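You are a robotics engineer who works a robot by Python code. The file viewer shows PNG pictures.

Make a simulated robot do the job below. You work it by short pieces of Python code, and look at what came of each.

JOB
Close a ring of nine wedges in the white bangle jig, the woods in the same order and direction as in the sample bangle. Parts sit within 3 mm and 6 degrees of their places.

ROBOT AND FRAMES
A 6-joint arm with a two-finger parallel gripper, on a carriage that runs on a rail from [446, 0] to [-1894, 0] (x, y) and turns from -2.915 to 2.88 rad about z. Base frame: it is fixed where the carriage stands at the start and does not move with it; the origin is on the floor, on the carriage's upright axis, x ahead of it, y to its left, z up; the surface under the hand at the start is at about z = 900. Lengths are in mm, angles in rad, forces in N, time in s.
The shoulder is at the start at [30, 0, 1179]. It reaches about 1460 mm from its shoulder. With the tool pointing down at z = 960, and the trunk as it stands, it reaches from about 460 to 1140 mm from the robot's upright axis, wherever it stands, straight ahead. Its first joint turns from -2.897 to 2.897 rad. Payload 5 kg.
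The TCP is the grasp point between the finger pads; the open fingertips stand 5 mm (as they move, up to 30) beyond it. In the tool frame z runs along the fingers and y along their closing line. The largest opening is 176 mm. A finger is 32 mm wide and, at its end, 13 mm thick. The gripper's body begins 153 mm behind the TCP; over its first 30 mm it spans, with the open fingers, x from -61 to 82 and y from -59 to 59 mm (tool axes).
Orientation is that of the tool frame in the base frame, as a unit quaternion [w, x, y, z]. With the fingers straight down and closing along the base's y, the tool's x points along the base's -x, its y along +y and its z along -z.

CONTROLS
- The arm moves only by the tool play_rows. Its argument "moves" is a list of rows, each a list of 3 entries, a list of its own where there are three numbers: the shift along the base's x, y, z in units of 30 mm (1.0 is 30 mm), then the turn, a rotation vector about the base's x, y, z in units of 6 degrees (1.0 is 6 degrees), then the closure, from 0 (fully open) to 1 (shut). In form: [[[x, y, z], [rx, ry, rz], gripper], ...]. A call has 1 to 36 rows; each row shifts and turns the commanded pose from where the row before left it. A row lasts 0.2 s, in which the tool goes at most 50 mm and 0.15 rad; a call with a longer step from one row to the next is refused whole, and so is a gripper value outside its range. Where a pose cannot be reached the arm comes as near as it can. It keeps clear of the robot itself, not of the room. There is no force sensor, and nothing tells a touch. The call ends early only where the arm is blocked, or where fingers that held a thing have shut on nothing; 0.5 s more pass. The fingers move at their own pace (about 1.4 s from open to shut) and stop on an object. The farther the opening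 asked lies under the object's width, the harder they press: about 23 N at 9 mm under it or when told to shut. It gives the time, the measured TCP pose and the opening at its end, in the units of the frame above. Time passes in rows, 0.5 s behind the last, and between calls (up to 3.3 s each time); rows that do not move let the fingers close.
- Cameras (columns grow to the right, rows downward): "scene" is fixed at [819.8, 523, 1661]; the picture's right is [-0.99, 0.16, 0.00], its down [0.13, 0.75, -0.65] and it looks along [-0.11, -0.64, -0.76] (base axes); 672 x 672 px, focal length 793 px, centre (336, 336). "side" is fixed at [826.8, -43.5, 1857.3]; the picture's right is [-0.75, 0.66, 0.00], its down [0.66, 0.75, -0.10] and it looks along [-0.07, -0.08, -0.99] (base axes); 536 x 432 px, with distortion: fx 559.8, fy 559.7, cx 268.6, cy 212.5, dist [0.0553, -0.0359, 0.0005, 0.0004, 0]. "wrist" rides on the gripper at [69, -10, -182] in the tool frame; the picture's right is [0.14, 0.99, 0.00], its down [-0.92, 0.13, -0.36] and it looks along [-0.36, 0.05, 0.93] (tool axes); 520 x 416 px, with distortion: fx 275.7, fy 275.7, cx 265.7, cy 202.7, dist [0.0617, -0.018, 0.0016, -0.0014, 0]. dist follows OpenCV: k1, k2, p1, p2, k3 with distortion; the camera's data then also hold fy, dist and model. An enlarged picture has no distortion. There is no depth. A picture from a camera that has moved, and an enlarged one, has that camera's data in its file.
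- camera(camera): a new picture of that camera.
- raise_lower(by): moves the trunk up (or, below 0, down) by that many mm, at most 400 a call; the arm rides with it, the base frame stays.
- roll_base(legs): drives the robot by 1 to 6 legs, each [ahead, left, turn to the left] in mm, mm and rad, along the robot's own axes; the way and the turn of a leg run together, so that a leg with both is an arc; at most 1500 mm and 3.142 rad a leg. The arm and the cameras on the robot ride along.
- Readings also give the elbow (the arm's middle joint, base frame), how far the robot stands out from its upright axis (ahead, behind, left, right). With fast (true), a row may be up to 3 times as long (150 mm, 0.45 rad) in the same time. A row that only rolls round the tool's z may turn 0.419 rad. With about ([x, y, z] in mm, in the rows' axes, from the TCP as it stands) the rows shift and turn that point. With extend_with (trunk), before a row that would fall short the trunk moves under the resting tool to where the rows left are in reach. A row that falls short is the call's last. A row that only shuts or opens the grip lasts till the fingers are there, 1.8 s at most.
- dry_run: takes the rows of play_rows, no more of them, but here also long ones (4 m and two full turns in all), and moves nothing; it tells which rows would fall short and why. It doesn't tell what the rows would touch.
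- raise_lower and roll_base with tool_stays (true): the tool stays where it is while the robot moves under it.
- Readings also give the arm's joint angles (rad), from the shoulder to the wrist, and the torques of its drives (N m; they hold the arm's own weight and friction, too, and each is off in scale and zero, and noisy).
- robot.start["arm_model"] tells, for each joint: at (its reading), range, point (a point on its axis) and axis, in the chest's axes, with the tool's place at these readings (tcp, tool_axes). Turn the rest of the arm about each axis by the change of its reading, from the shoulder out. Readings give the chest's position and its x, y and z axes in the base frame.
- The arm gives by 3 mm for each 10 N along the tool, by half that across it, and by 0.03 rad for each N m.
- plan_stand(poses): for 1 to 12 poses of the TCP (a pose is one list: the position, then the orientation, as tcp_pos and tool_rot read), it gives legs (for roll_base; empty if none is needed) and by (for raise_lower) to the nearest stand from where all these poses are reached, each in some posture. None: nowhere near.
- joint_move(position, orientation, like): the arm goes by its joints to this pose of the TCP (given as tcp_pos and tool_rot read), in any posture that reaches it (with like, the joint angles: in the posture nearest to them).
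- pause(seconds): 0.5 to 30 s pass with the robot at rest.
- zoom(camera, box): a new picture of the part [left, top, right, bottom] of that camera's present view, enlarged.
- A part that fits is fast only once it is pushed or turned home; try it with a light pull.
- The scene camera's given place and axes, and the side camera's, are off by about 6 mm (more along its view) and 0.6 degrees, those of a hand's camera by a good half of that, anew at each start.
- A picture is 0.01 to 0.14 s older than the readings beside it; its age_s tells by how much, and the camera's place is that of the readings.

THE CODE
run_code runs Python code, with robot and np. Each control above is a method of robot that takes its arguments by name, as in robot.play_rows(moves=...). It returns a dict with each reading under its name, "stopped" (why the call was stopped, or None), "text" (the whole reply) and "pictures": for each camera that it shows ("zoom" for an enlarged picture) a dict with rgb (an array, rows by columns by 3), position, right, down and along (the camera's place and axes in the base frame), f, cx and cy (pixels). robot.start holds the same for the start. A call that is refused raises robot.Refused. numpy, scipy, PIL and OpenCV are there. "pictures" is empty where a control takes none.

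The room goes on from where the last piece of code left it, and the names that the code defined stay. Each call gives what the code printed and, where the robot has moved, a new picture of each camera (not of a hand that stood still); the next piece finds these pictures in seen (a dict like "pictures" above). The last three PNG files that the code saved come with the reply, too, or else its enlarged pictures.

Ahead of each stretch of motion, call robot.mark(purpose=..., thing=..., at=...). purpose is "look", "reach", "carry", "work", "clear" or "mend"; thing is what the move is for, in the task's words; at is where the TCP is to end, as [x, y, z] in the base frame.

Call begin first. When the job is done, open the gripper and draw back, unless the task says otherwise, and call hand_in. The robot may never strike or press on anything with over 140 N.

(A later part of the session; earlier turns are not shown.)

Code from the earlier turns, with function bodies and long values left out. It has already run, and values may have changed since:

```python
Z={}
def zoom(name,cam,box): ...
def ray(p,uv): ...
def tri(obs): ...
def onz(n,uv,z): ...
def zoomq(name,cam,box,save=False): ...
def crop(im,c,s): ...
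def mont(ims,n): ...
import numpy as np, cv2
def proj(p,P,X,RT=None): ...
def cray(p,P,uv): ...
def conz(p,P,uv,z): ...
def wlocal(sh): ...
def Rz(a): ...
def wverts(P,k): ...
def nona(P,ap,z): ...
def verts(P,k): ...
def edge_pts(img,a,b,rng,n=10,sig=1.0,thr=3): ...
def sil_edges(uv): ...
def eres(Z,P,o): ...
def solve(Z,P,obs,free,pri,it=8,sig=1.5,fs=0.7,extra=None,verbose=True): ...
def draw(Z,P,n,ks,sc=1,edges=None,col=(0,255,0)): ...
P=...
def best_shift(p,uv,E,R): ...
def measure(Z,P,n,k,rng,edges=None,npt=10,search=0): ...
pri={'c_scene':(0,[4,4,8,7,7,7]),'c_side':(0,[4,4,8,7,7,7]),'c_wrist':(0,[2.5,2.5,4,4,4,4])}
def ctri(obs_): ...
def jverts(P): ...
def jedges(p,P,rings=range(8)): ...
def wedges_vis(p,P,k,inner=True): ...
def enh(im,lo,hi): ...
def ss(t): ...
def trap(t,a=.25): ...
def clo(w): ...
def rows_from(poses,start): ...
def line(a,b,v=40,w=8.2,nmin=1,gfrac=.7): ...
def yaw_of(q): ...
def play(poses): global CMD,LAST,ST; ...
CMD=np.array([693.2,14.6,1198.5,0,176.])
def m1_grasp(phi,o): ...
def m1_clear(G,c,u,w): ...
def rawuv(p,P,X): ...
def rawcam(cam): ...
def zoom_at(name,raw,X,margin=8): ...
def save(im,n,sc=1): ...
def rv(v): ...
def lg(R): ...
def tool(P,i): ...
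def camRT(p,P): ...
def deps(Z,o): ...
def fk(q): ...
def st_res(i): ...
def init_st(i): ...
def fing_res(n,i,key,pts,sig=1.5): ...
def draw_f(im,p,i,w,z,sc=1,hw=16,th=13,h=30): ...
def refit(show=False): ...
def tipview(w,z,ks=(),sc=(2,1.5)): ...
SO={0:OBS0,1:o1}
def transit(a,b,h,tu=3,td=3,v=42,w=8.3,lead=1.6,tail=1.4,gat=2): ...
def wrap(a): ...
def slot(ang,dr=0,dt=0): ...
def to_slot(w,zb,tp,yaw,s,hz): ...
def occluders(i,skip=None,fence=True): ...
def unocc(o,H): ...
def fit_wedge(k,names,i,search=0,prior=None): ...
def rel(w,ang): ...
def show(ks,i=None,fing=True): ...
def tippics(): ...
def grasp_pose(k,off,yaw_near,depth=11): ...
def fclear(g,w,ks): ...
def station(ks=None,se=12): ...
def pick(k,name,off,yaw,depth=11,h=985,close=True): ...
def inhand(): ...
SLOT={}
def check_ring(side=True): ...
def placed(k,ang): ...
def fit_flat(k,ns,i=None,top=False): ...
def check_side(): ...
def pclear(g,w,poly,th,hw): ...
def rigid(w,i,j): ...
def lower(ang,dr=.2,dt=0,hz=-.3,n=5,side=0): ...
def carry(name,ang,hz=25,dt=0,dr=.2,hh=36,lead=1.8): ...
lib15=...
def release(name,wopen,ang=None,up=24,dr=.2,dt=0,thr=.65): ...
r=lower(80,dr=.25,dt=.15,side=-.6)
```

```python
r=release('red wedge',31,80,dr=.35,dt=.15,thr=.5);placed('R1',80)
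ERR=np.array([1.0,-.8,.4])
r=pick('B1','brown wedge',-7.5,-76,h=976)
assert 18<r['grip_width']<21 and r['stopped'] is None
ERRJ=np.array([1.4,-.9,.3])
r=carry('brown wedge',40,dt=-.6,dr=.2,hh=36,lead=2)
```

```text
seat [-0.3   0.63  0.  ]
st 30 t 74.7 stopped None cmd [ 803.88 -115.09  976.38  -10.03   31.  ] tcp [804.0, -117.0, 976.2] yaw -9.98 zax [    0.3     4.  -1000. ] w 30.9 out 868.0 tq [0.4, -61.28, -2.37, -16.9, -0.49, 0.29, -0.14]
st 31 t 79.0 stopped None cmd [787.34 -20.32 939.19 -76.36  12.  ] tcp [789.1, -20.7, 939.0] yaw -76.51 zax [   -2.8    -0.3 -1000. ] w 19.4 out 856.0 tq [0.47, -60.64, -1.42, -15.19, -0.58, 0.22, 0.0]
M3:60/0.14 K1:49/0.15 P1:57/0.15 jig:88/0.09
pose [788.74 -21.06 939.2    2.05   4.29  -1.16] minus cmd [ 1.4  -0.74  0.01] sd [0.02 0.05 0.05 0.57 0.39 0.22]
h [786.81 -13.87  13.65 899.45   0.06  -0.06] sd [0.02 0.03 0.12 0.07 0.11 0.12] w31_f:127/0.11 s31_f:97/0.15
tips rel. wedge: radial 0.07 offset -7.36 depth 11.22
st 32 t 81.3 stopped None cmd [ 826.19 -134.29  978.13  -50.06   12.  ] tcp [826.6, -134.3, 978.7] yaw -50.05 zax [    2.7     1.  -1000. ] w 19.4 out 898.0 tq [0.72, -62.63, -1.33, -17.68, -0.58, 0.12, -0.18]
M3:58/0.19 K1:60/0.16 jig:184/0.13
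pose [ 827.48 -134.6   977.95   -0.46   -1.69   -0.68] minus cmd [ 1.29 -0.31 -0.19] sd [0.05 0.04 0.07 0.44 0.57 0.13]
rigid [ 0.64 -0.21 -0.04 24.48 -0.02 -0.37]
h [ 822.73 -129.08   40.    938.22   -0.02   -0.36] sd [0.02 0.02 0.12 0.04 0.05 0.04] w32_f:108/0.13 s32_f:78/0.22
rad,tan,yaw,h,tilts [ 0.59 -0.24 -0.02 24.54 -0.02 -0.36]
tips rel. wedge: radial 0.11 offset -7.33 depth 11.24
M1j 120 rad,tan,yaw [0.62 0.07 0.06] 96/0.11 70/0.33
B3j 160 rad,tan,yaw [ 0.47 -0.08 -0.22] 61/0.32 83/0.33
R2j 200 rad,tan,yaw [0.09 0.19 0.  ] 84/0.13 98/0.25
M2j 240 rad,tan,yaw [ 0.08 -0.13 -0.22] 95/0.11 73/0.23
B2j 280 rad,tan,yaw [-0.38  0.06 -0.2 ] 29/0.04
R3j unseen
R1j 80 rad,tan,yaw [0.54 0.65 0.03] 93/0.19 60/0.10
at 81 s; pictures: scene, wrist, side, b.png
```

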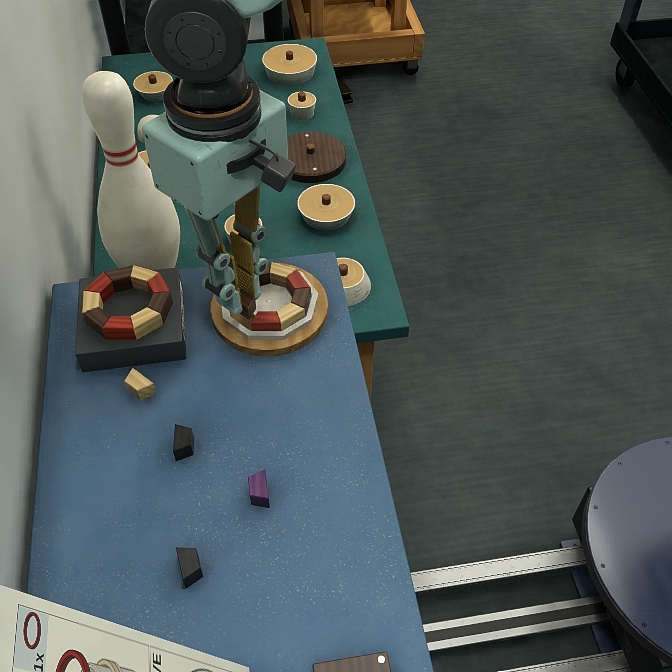

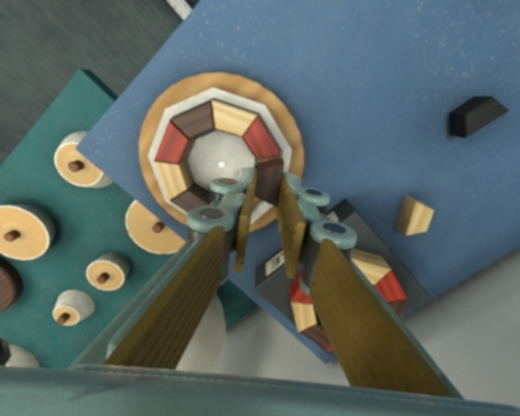

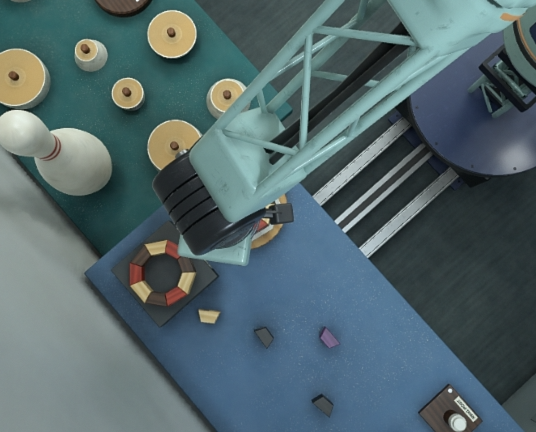

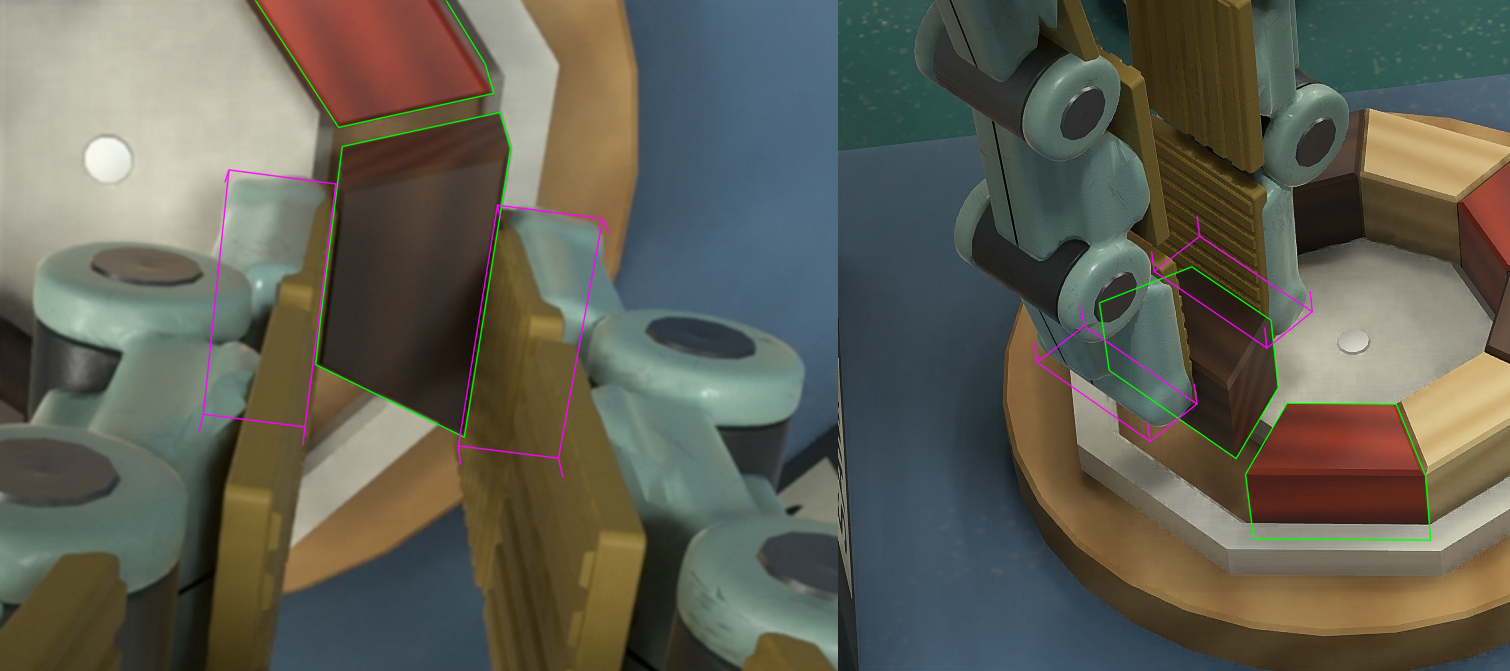

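```python
ERRJ=np.array([1.4,-.7,.5])
r=lower(40,dr=.35,dt=.45,side=-.5)
```

```text
st 33 t 82.6 stopped None cmd [ 825.51 -133.72  952.95  -50.04   12.  ] tcp [826.2, -134.2, 953.3] yaw -50.16 zax [    0.8     1.8 -1000. ] w 19.4 out 898.0 tq [-0.23, -62.0, -1.0, -16.38, -0.57, 0.17, -0.06]
M3:58/0.13 K1:47/0.30 jig:159/0.13
pose [ 826.78 -134.51  953.03    0.78    1.15   -2.15] minus cmd [ 1.27 -0.79  0.08] sd [0.04 0.04 0.06 0.45 0.51 0.14]
rad,tan,yaw,h,tilts [ 0.08  0.36 -0.08 -0.36  0.05 -0.2 ]
at 83 s; pictures: scene, wrist, side, b.png
```

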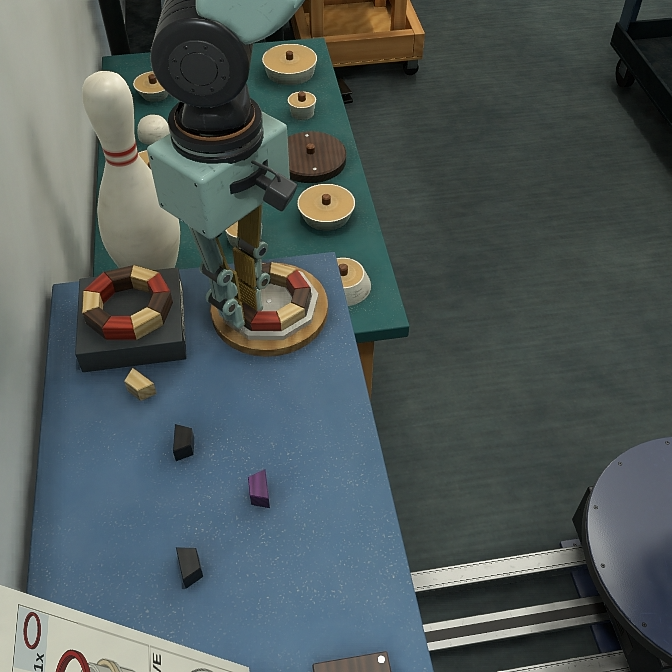

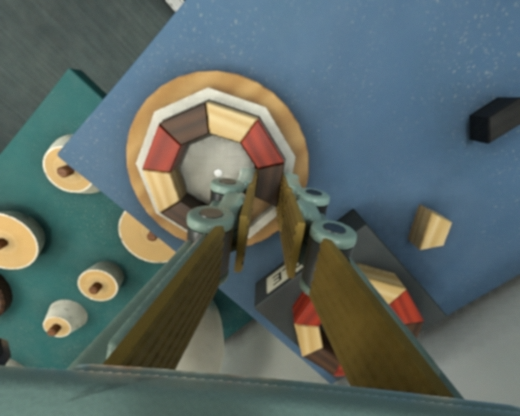

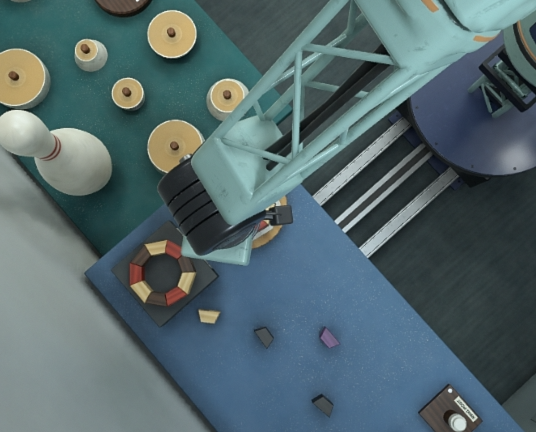

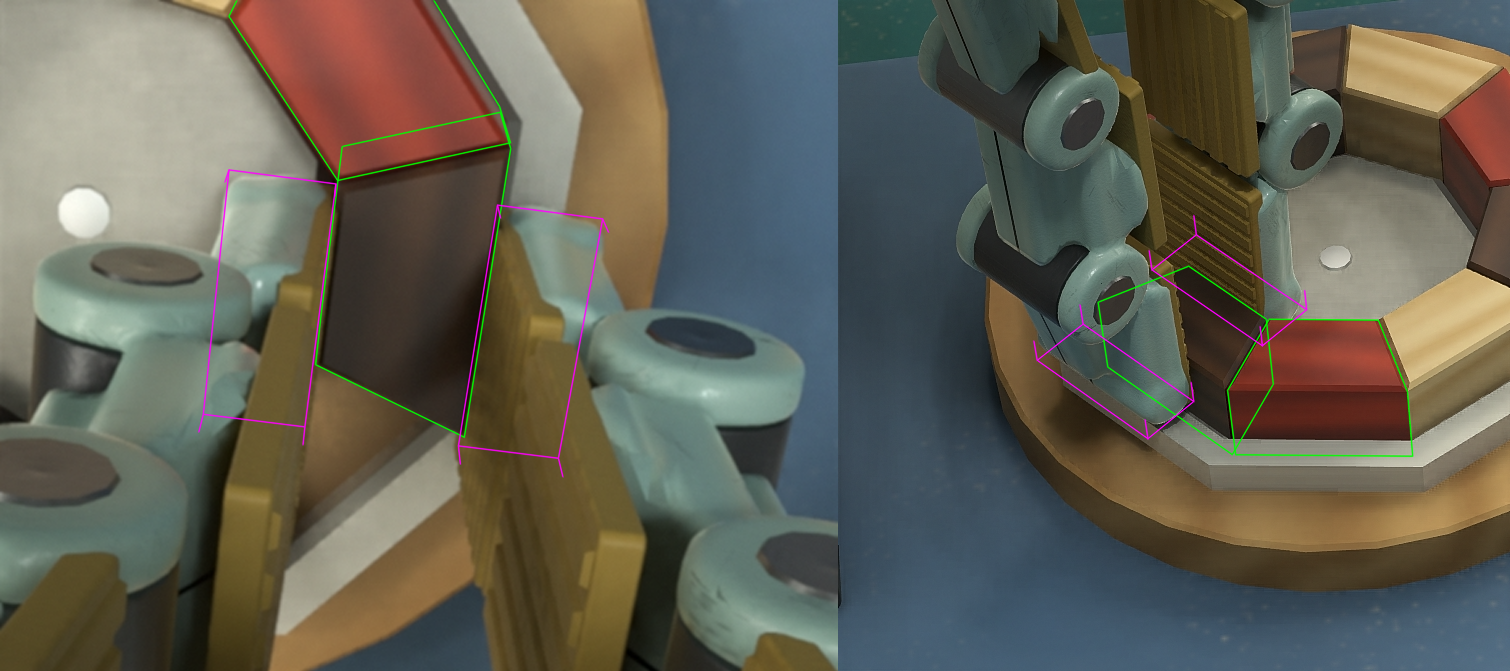

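```python
r=release('brown wedge',31);placed('B1',40)
ERR=np.array([1.2,-.7,.1])
r=pick('M3','last maple wedge',0,-48,depth=5.5,h=1000)
check_side()
```

```text
st 34 t 84.1 stopped None cmd [ 825.51 -133.72  976.95  -50.04   31.  ] tcp [826.6, -134.0, 976.3] yaw -50.16 zax [    1.7     3.6 -1000. ] w 31.0 out 897.0 tq [0.01, -63.46, -1.52, -17.0, -0.27, 0.17, 0.07]
st 35 t 87.2 stopped None cmd [953.73 -54.   944.99 -48.54  12.  ] tcp [954.3, -54.3, 944.1] yaw -48.52 zax [   -1.8     0.8 -1000. ] w 19.3 out 1026.0 tq [0.98, -73.16, -1.02, -19.29, -0.41, 0.2, -0.01]
K1:27/0.07
pose [955.02 -53.91 943.88   1.29   2.02  -0.81] minus cmd [ 1.29  0.09 -1.11] sd [0.13 0.16 0.46 1.67 1.67 1.42]
h [ 954.93  -54.2  -137.15  900.71    0.66   -2.2 ] sd [0.04 0.04 0.18 0.07 0.14 0.27] w35_f:100/0.31 s35_f:65/0.30
tips rel. wedge: radial -0.24 offset -0.22 depth 7.80
M1j 120 rad,tan,yaw [ 0.43  0.5  -0.55] 17/0.28
B3j 160 rad,tan,yaw [ 0.42 -0.66 -0.26] 76/0.10
R2j 200 rad,tan,yaw [ 0.17  0.95 -0.22] 84/0.27
M2j 240 rad,tan,yaw [ 0.16 -0.17 -0.29] 84/0.30
B2j 280 rad,tan,yaw [-0.21  0.08 -0.19] 107/0.20
R3j 320 rad,tan,yaw [ 0.16 -0.12 -0.23] 88/0.12
R1j 80 rad,tan,yaw [ 0.5   0.65 -0.95] 13/1.01
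B1j 40 rad,tan,yaw [0.01 0.47 0.26] 39/0.08
at 87 s; pictures: scene, wrist, side, b.png, c.png
```

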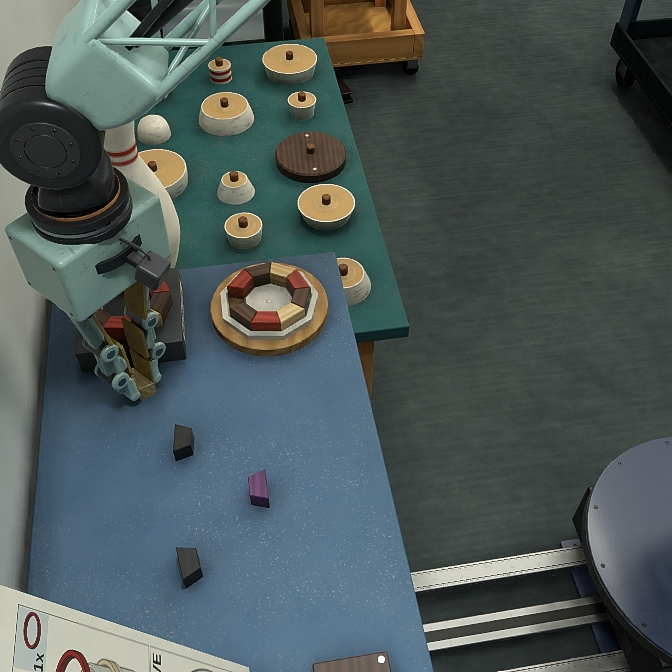

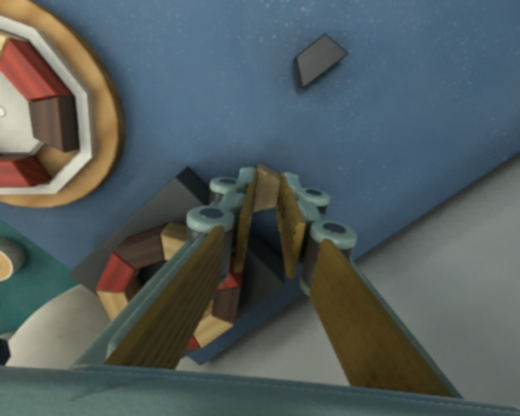

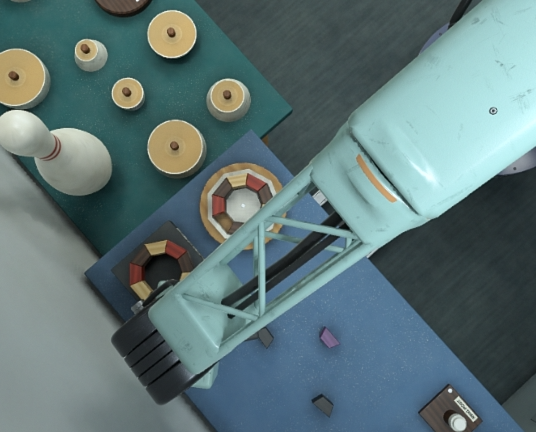

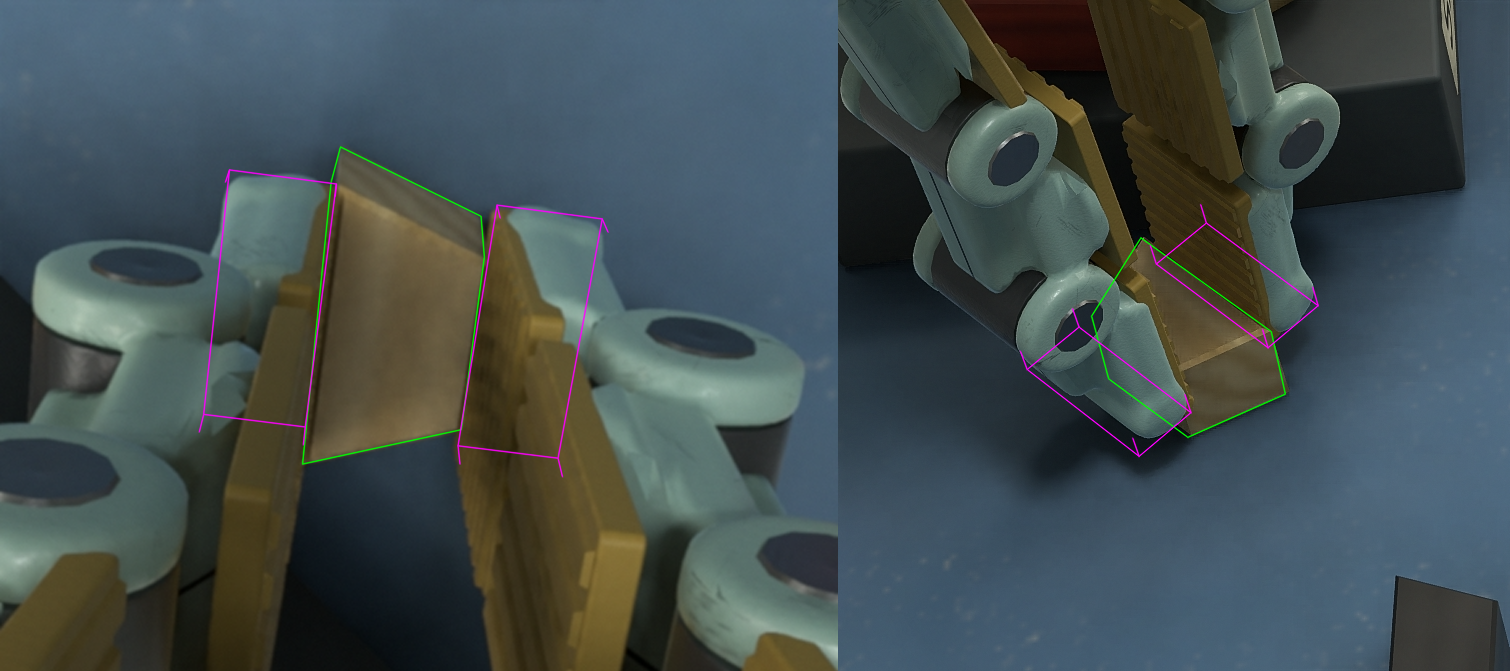

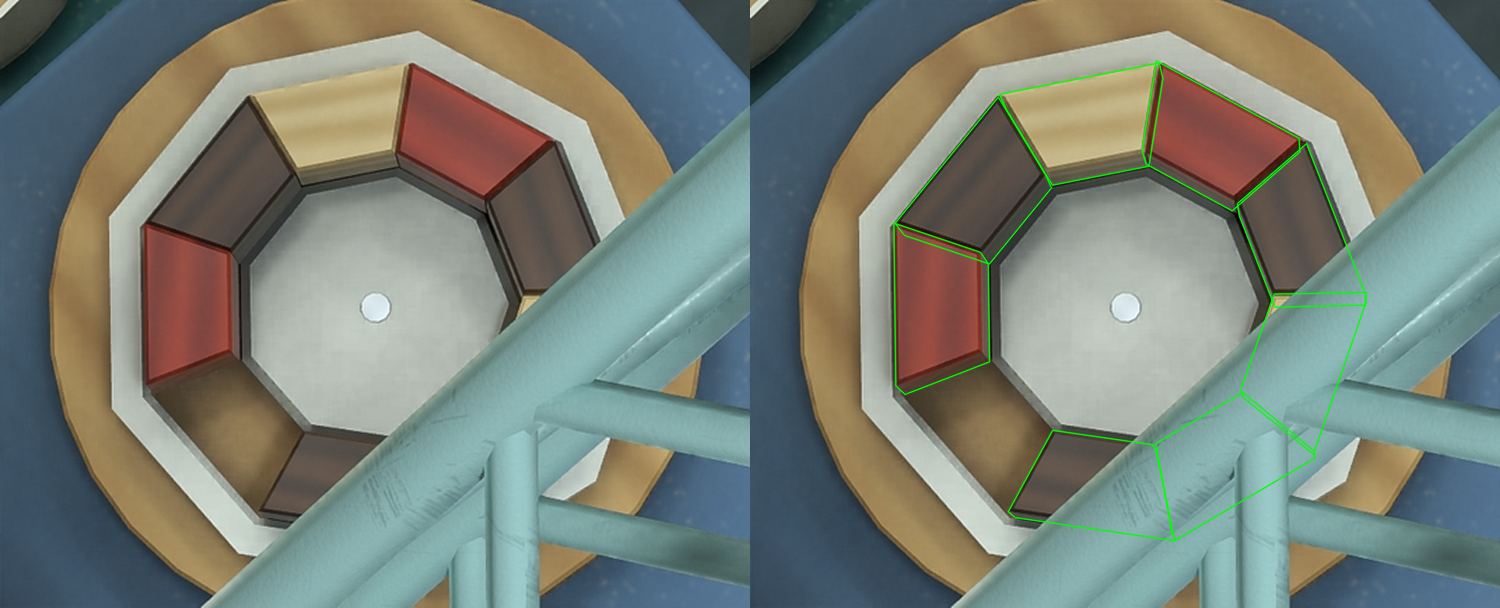

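```python
p=zoomq('w35_jig','wrist',[0,10,220,186]);p['st']=35
for rng,se,fs in[(4,6,3),(2,0,.6)]:
    o=SO[35][:1]+[unocc(measure(Z,P,'w35_jig','jig',rng,edges=jedges(p,P),search=se),occluders(35,fence=False))]
    sd_=solve(Z,P,o,['t_35'],pri,fs=fs,sig=.7,extra=[st_res(35)])
print(P['t_35'],sd_)
P['w_h']=np.r_[P['w_M3'],P['zt'][0],0,0]
fit_wedge('h',['w35_f','s35_f'],35,prior=(P['w_h'].copy(),[.5,.5,.5,.1,.1,.1]));inhand()
zoomq('rs','scene',[269-56,298-56,269+56,298+56])
for k,v in(('M1j',(.57,-.05)),('B3j',(.48,0)),('R2j',(.1,-.1)),('R1j',(.54,.6))): P['w_'+k][:3]=slot(SLOT[k],*v)
for k in('R3j','B1j'): fit_flat(k,['rs','w35_jig','rd35'])
ERRJ=np.array([.7,-.6,.2])
r=carry('last maple wedge',0,dt=.15,dr=.5,hh=52,lead=2.2)
```

```text
n 126 med|r| 0.36 frac>2 0.127
n 139 med|r| 0.2 frac>2 0.058
[954.88 -54.31 945.11   1.72   2.2   -1.23] {'t_35': array([0.05, 0.08, 0.16, 1.24, 1.44, 0.19])}
h [ 954.73  -55.13 -137.76  899.53   -0.07    0.01] sd [0.03 0.03 0.15 0.05 0.08 0.09] w35_f:67/0.30 s35_f:74/0.30
tips rel. wedge: radial -0.64 offset -0.59 depth 5.39
R3j 320 rad,tan,yaw [ 0.13 -0.14 -0.19] 126/0.20 62/1.02 88/0.13
B1j 40 rad,tan,yaw [0.05 0.5  0.06] 85/0.18 61/0.34 45/0.15
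st 36 t 92.0 stopped None cmd [ 830.7  -154.93  984.06   89.17   12.  ] tcp [833.3, -156.3, 983.3] yaw 89.03 zax [   -0.     -2.8 -1000. ] w 19.3 out 896.0 tq [-0.13, -64.47, -2.22, -18.74, -0.5, 0.28, -0.08]
jig:149/0.13
pose [ 831.9  -156.27  983.09   -3.59   -1.31   -3.47] minus cmd [ 1.2  -1.34 -0.97] sd [0.1  0.12 0.17 1.54 1.42 1.41]
rigid [ 1.03 -0.62 -0.2  23.83 -0.05 -0.05]
h [ 832.67 -155.75   -0.66  937.52   -0.07   -0.06] sd [0.02 0.03 0.12 0.05 0.05 0.05] w36_f:69/0.25 s36_f:43/0.93
rad,tan,yaw,h,tilts [ 1.11 -0.58 -0.68 23.84 -0.07 -0.06]
tips rel. wedge: radial -0.72 offset -0.64 depth 5.40
M1j 120 rad,tan,yaw [0.63 0.06 0.06] 96/0.10
B3j 160 rad,tan,yaw [ 0.37  0.06 -0.38] 51/0.23 49/0.20
R2j 200 rad,tan,yaw [ 0.05  0.19 -0.04] 84/0.24 112/0.35
M2j 240 rad,tan,yaw [ 0.09 -0.1  -0.  ] 97/0.13 68/0.38
B2j 280 rad,tan,yaw [-0.26  0.18 -0.08] 13/0.14 94/0.12
R3j 320 rad,tan,yaw [ 0.23 -0.04 -0.27] 14/0.16 55/0.15
R1j 80 rad,tan,yaw [ 0.56  0.79 -0.21] 93/0.23
B1j 40 rad,tan,yaw [ 0.14  0.57 -0.06] 57/0.13 13/0.23
at 92 s; pictures: scene, wrist, side, b.png
```

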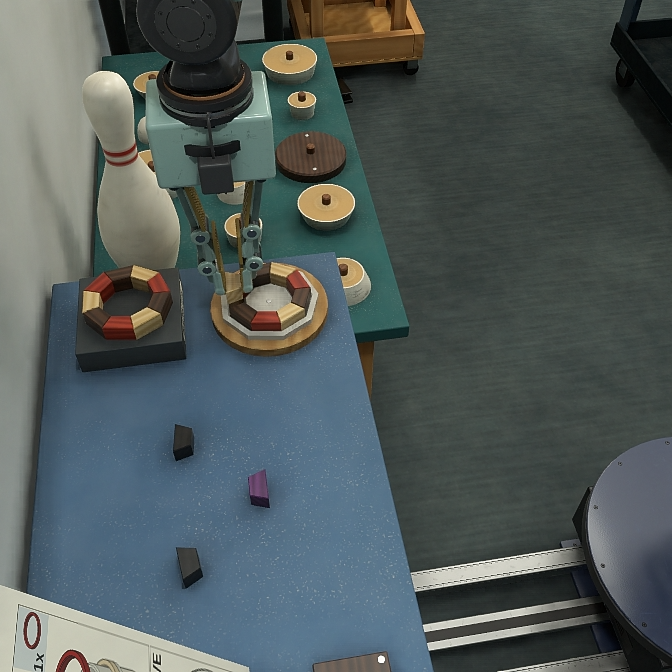

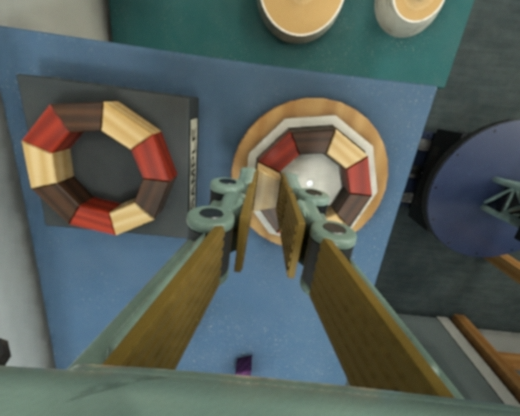

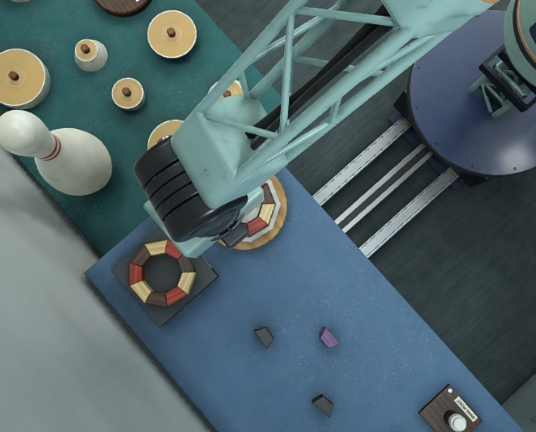

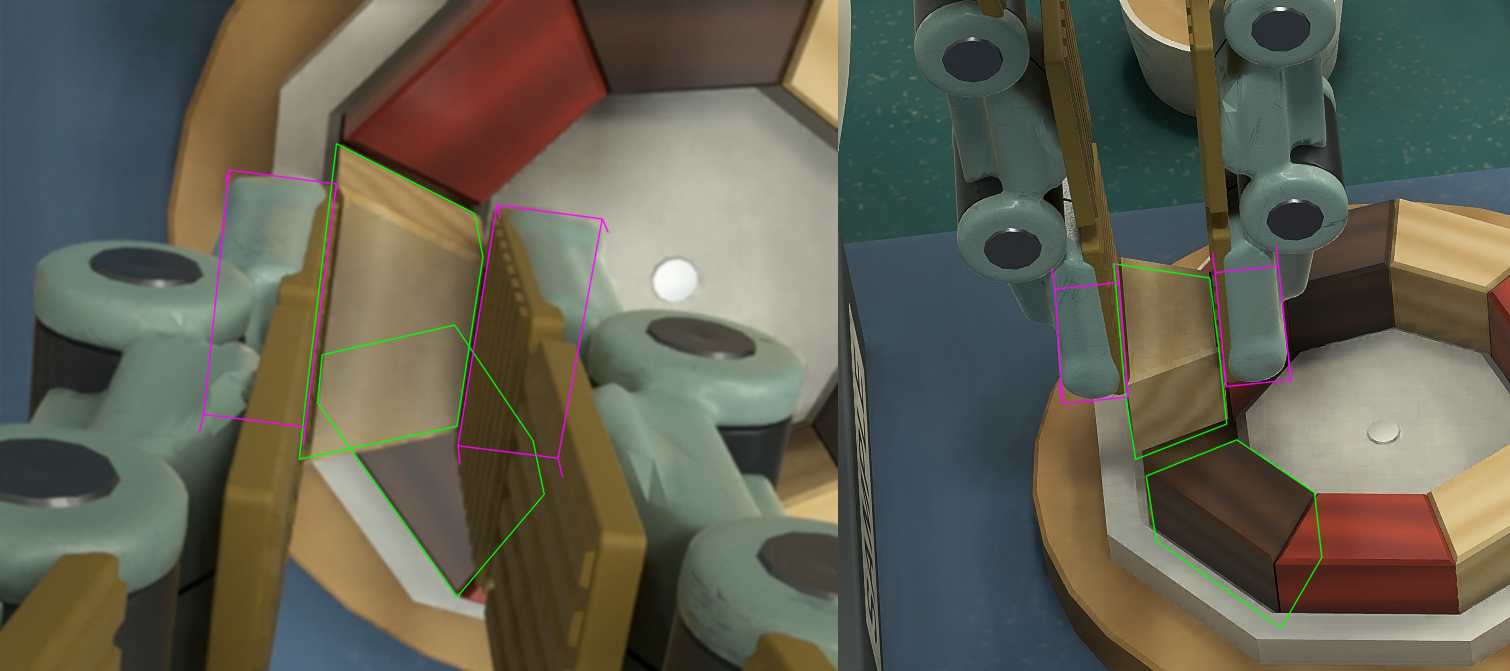

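```python
R,t=tool(P,36);tt=t+R@[0,0,30]
for dz in(6,6.6,7.2):
    P['w_h']=np.array([tt[0]+.12,tt[1],-1.0,tt[2]+dz-P['shape'][2],0,0])
    p0=P['w_h'].copy()
    for rng,fs in[(3,1.5),(2,.8),(1.5,.6)]:
        o=[unocc(measure(Z,P,n,'h',rng,edges=wedges_vis(Z[n],P,'h'),npt=16),occluders(36,'h')) for n in('w36_f','s36_f')]
        sd_=solve(Z,P,o,['w_h'],{'w_h':(p0,[.3,1,.5,2,1,.3])},fs=fs,sig=.7)
    print(rel(P['w_h'],0));inhand()
show(['h'])
save(np.hstack([crop(draw(Z,P,'s36_f',ks,3),(1008,1080),380) for ks in([],['h','B1j'])]),'c')
```

```text
n 179 med|r| 0.92 frac>2 0.223
n 158 med|r| 0.36 frac>2 0.063
n 197 med|r| 0.25 frac>2 0.02
[ 0.53 -0.69 -1.48 25.46 -0.24 -0.15]
tips rel. wedge: radial -0.14 offset -0.52 depth 7.02
n 210 med|r| 0.38 frac>2 0.176
n 205 med|r| 0.27 frac>2 0.024
n 199 med|r| 0.22 frac>2 0.01
[ 0.52 -0.7  -1.33 25.47 -0.24 -0.15]
tips rel. wedge: radial -0.13 offset -0.51 depth 7.02
n 194 med|r| 0.31 frac>2 0.062
n 210 med|r| 0.26 frac>2 0.024
n 206 med|r| 0.21 frac>2 0.0
[ 0.52 -0.71 -1.3  25.47 -0.24 -0.15]
tips rel. wedge: radial -0.13 offset -0.50 depth 7.03
at 92 s; pictures: b.png, c.png
```

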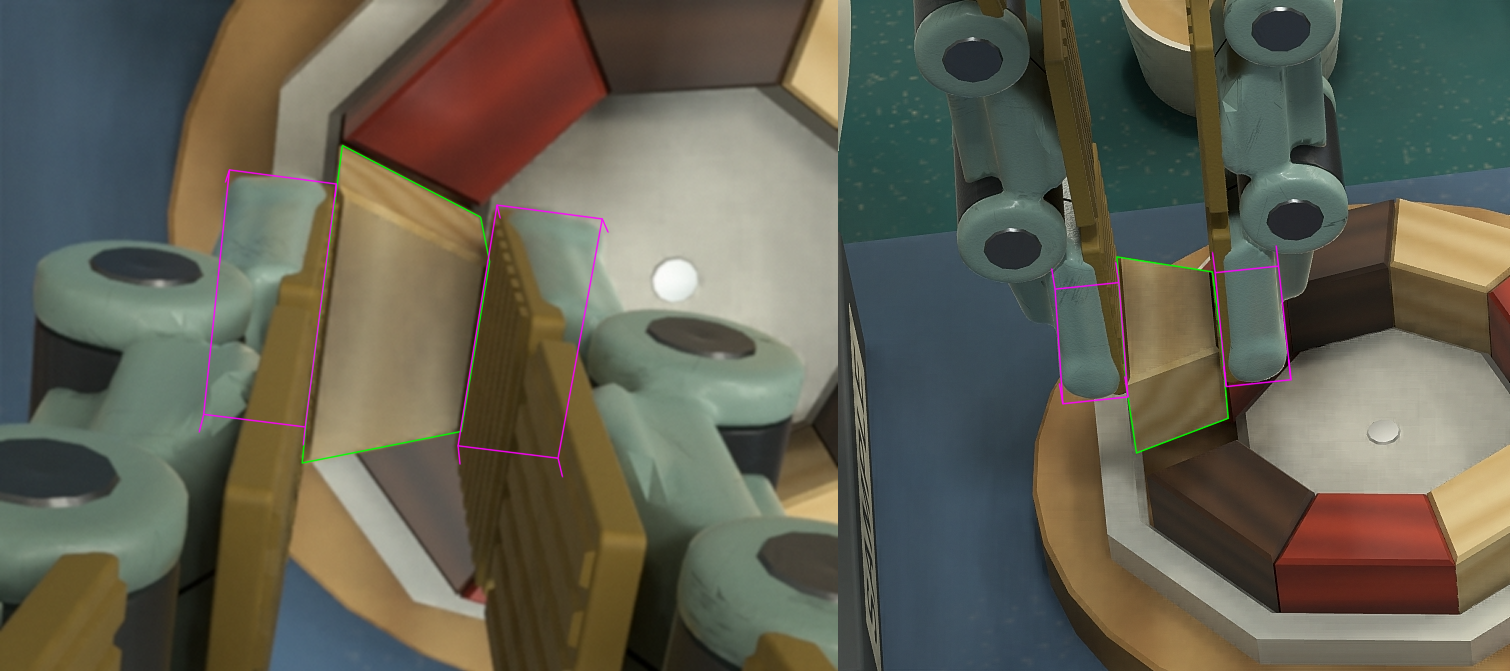

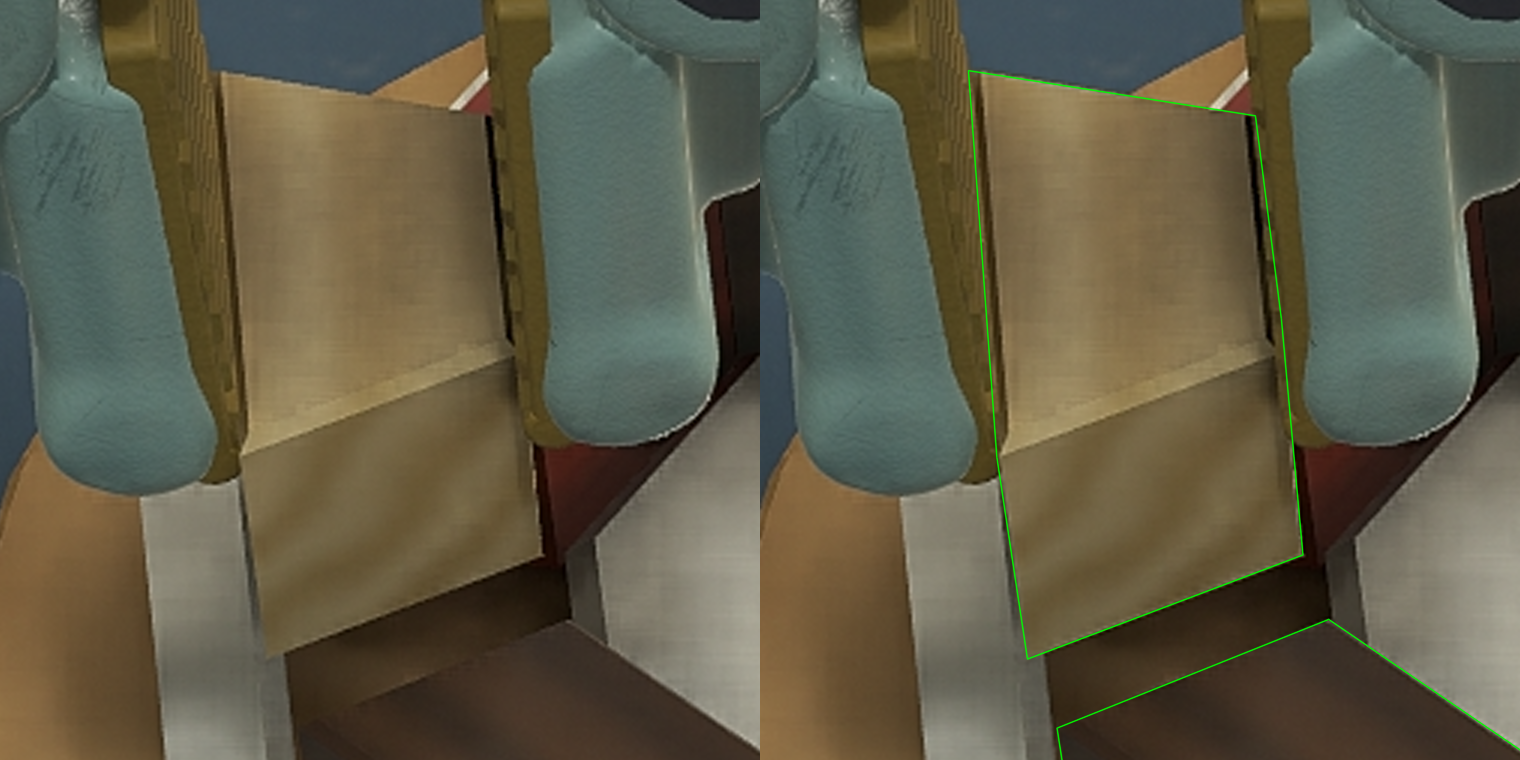

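```python
ERRJ=np.array([1.1,-.9,.6])
r=lower(0,dr=.45,dt=.2,hz=7.4,n=6)
```

```text
st 37 t 93.5 stopped None cmd [ 830.69 -154.25  965.21   90.46   12.  ] tcp [833.0, -155.1, 964.5] yaw 90.32 zax [    2.8    -2.8 -1000. ] w 19.3 out 896.0 tq [0.6, -64.2, -1.39, -17.36, -0.6, 0.09, -0.05]
jig:131/0.11
pose [ 831.68 -155.54  964.77   -3.33   -2.6    -1.25] minus cmd [ 0.99 -1.29 -0.44] sd [0.08 0.09 0.17 1.55 1.41 1.41]
rad,tan,yaw,h,tilts [ 0.33  0.04  0.13  7.15 -0.23 -0.23]
at 94 s; pictures: scene, wrist, side, b.png
```

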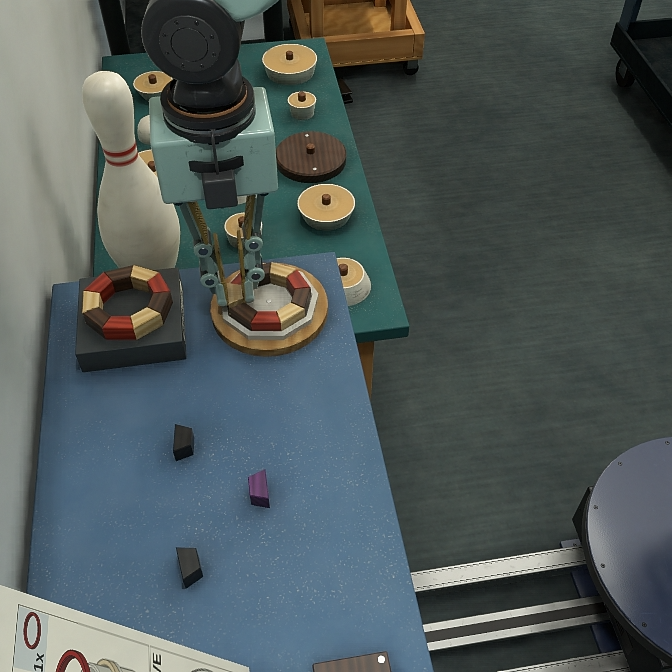

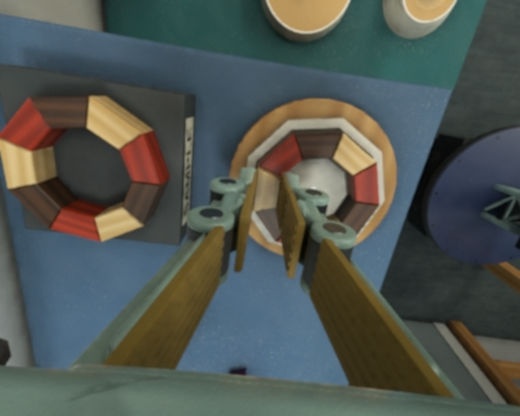

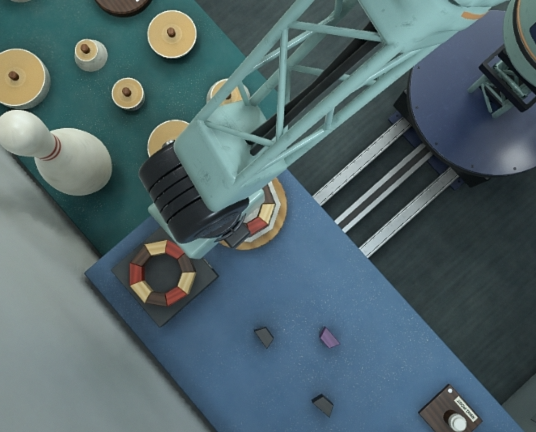

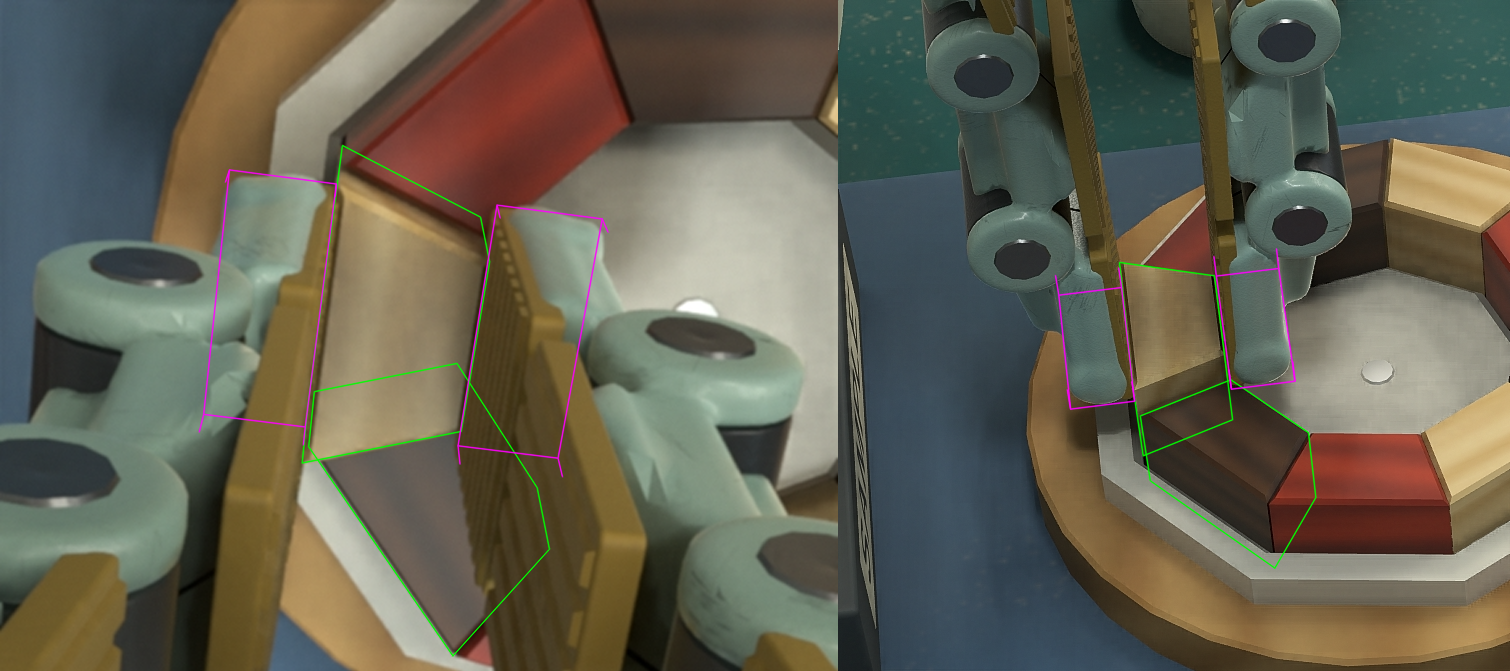

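```python
a=CMD.copy();a[2]+=.5;a[4]=19;b=a.copy();b[4]=25
robot.mark(purpose='clear',thing='last maple wedge',at=[float(v) for v in a[:3]])
r=play([a,b])
placed('M3',0)
station();ns=tippics()
save(np.hstack([draw(Z,P,ns[0],[],672/417)[:671],draw(Z,P,ns[1],[])[:671]]),'c');show(['M3j'],fing=False)
```

```text
st 38 t 94.3 stopped None cmd [ 830.69 -154.25  965.71   90.46   25.  ] tcp [832.9, -155.1, 964.5] yaw 90.32 zax [    2.8    -2.8 -1000. ] w 24.4 out 896.0 tq [-0.19, -64.44, -2.58, -17.12, -0.55, 0.13, -0.23]
jig:147/0.11
pose [ 831.62 -155.61  964.81   -3.37   -2.44   -1.4 ] minus cmd [ 0.92 -1.36 -0.9 ] sd [0.08 0.09 0.15 1.54 1.47 1.41]
at 94 s; pictures: scene, wrist, side, c.png, b.png
```

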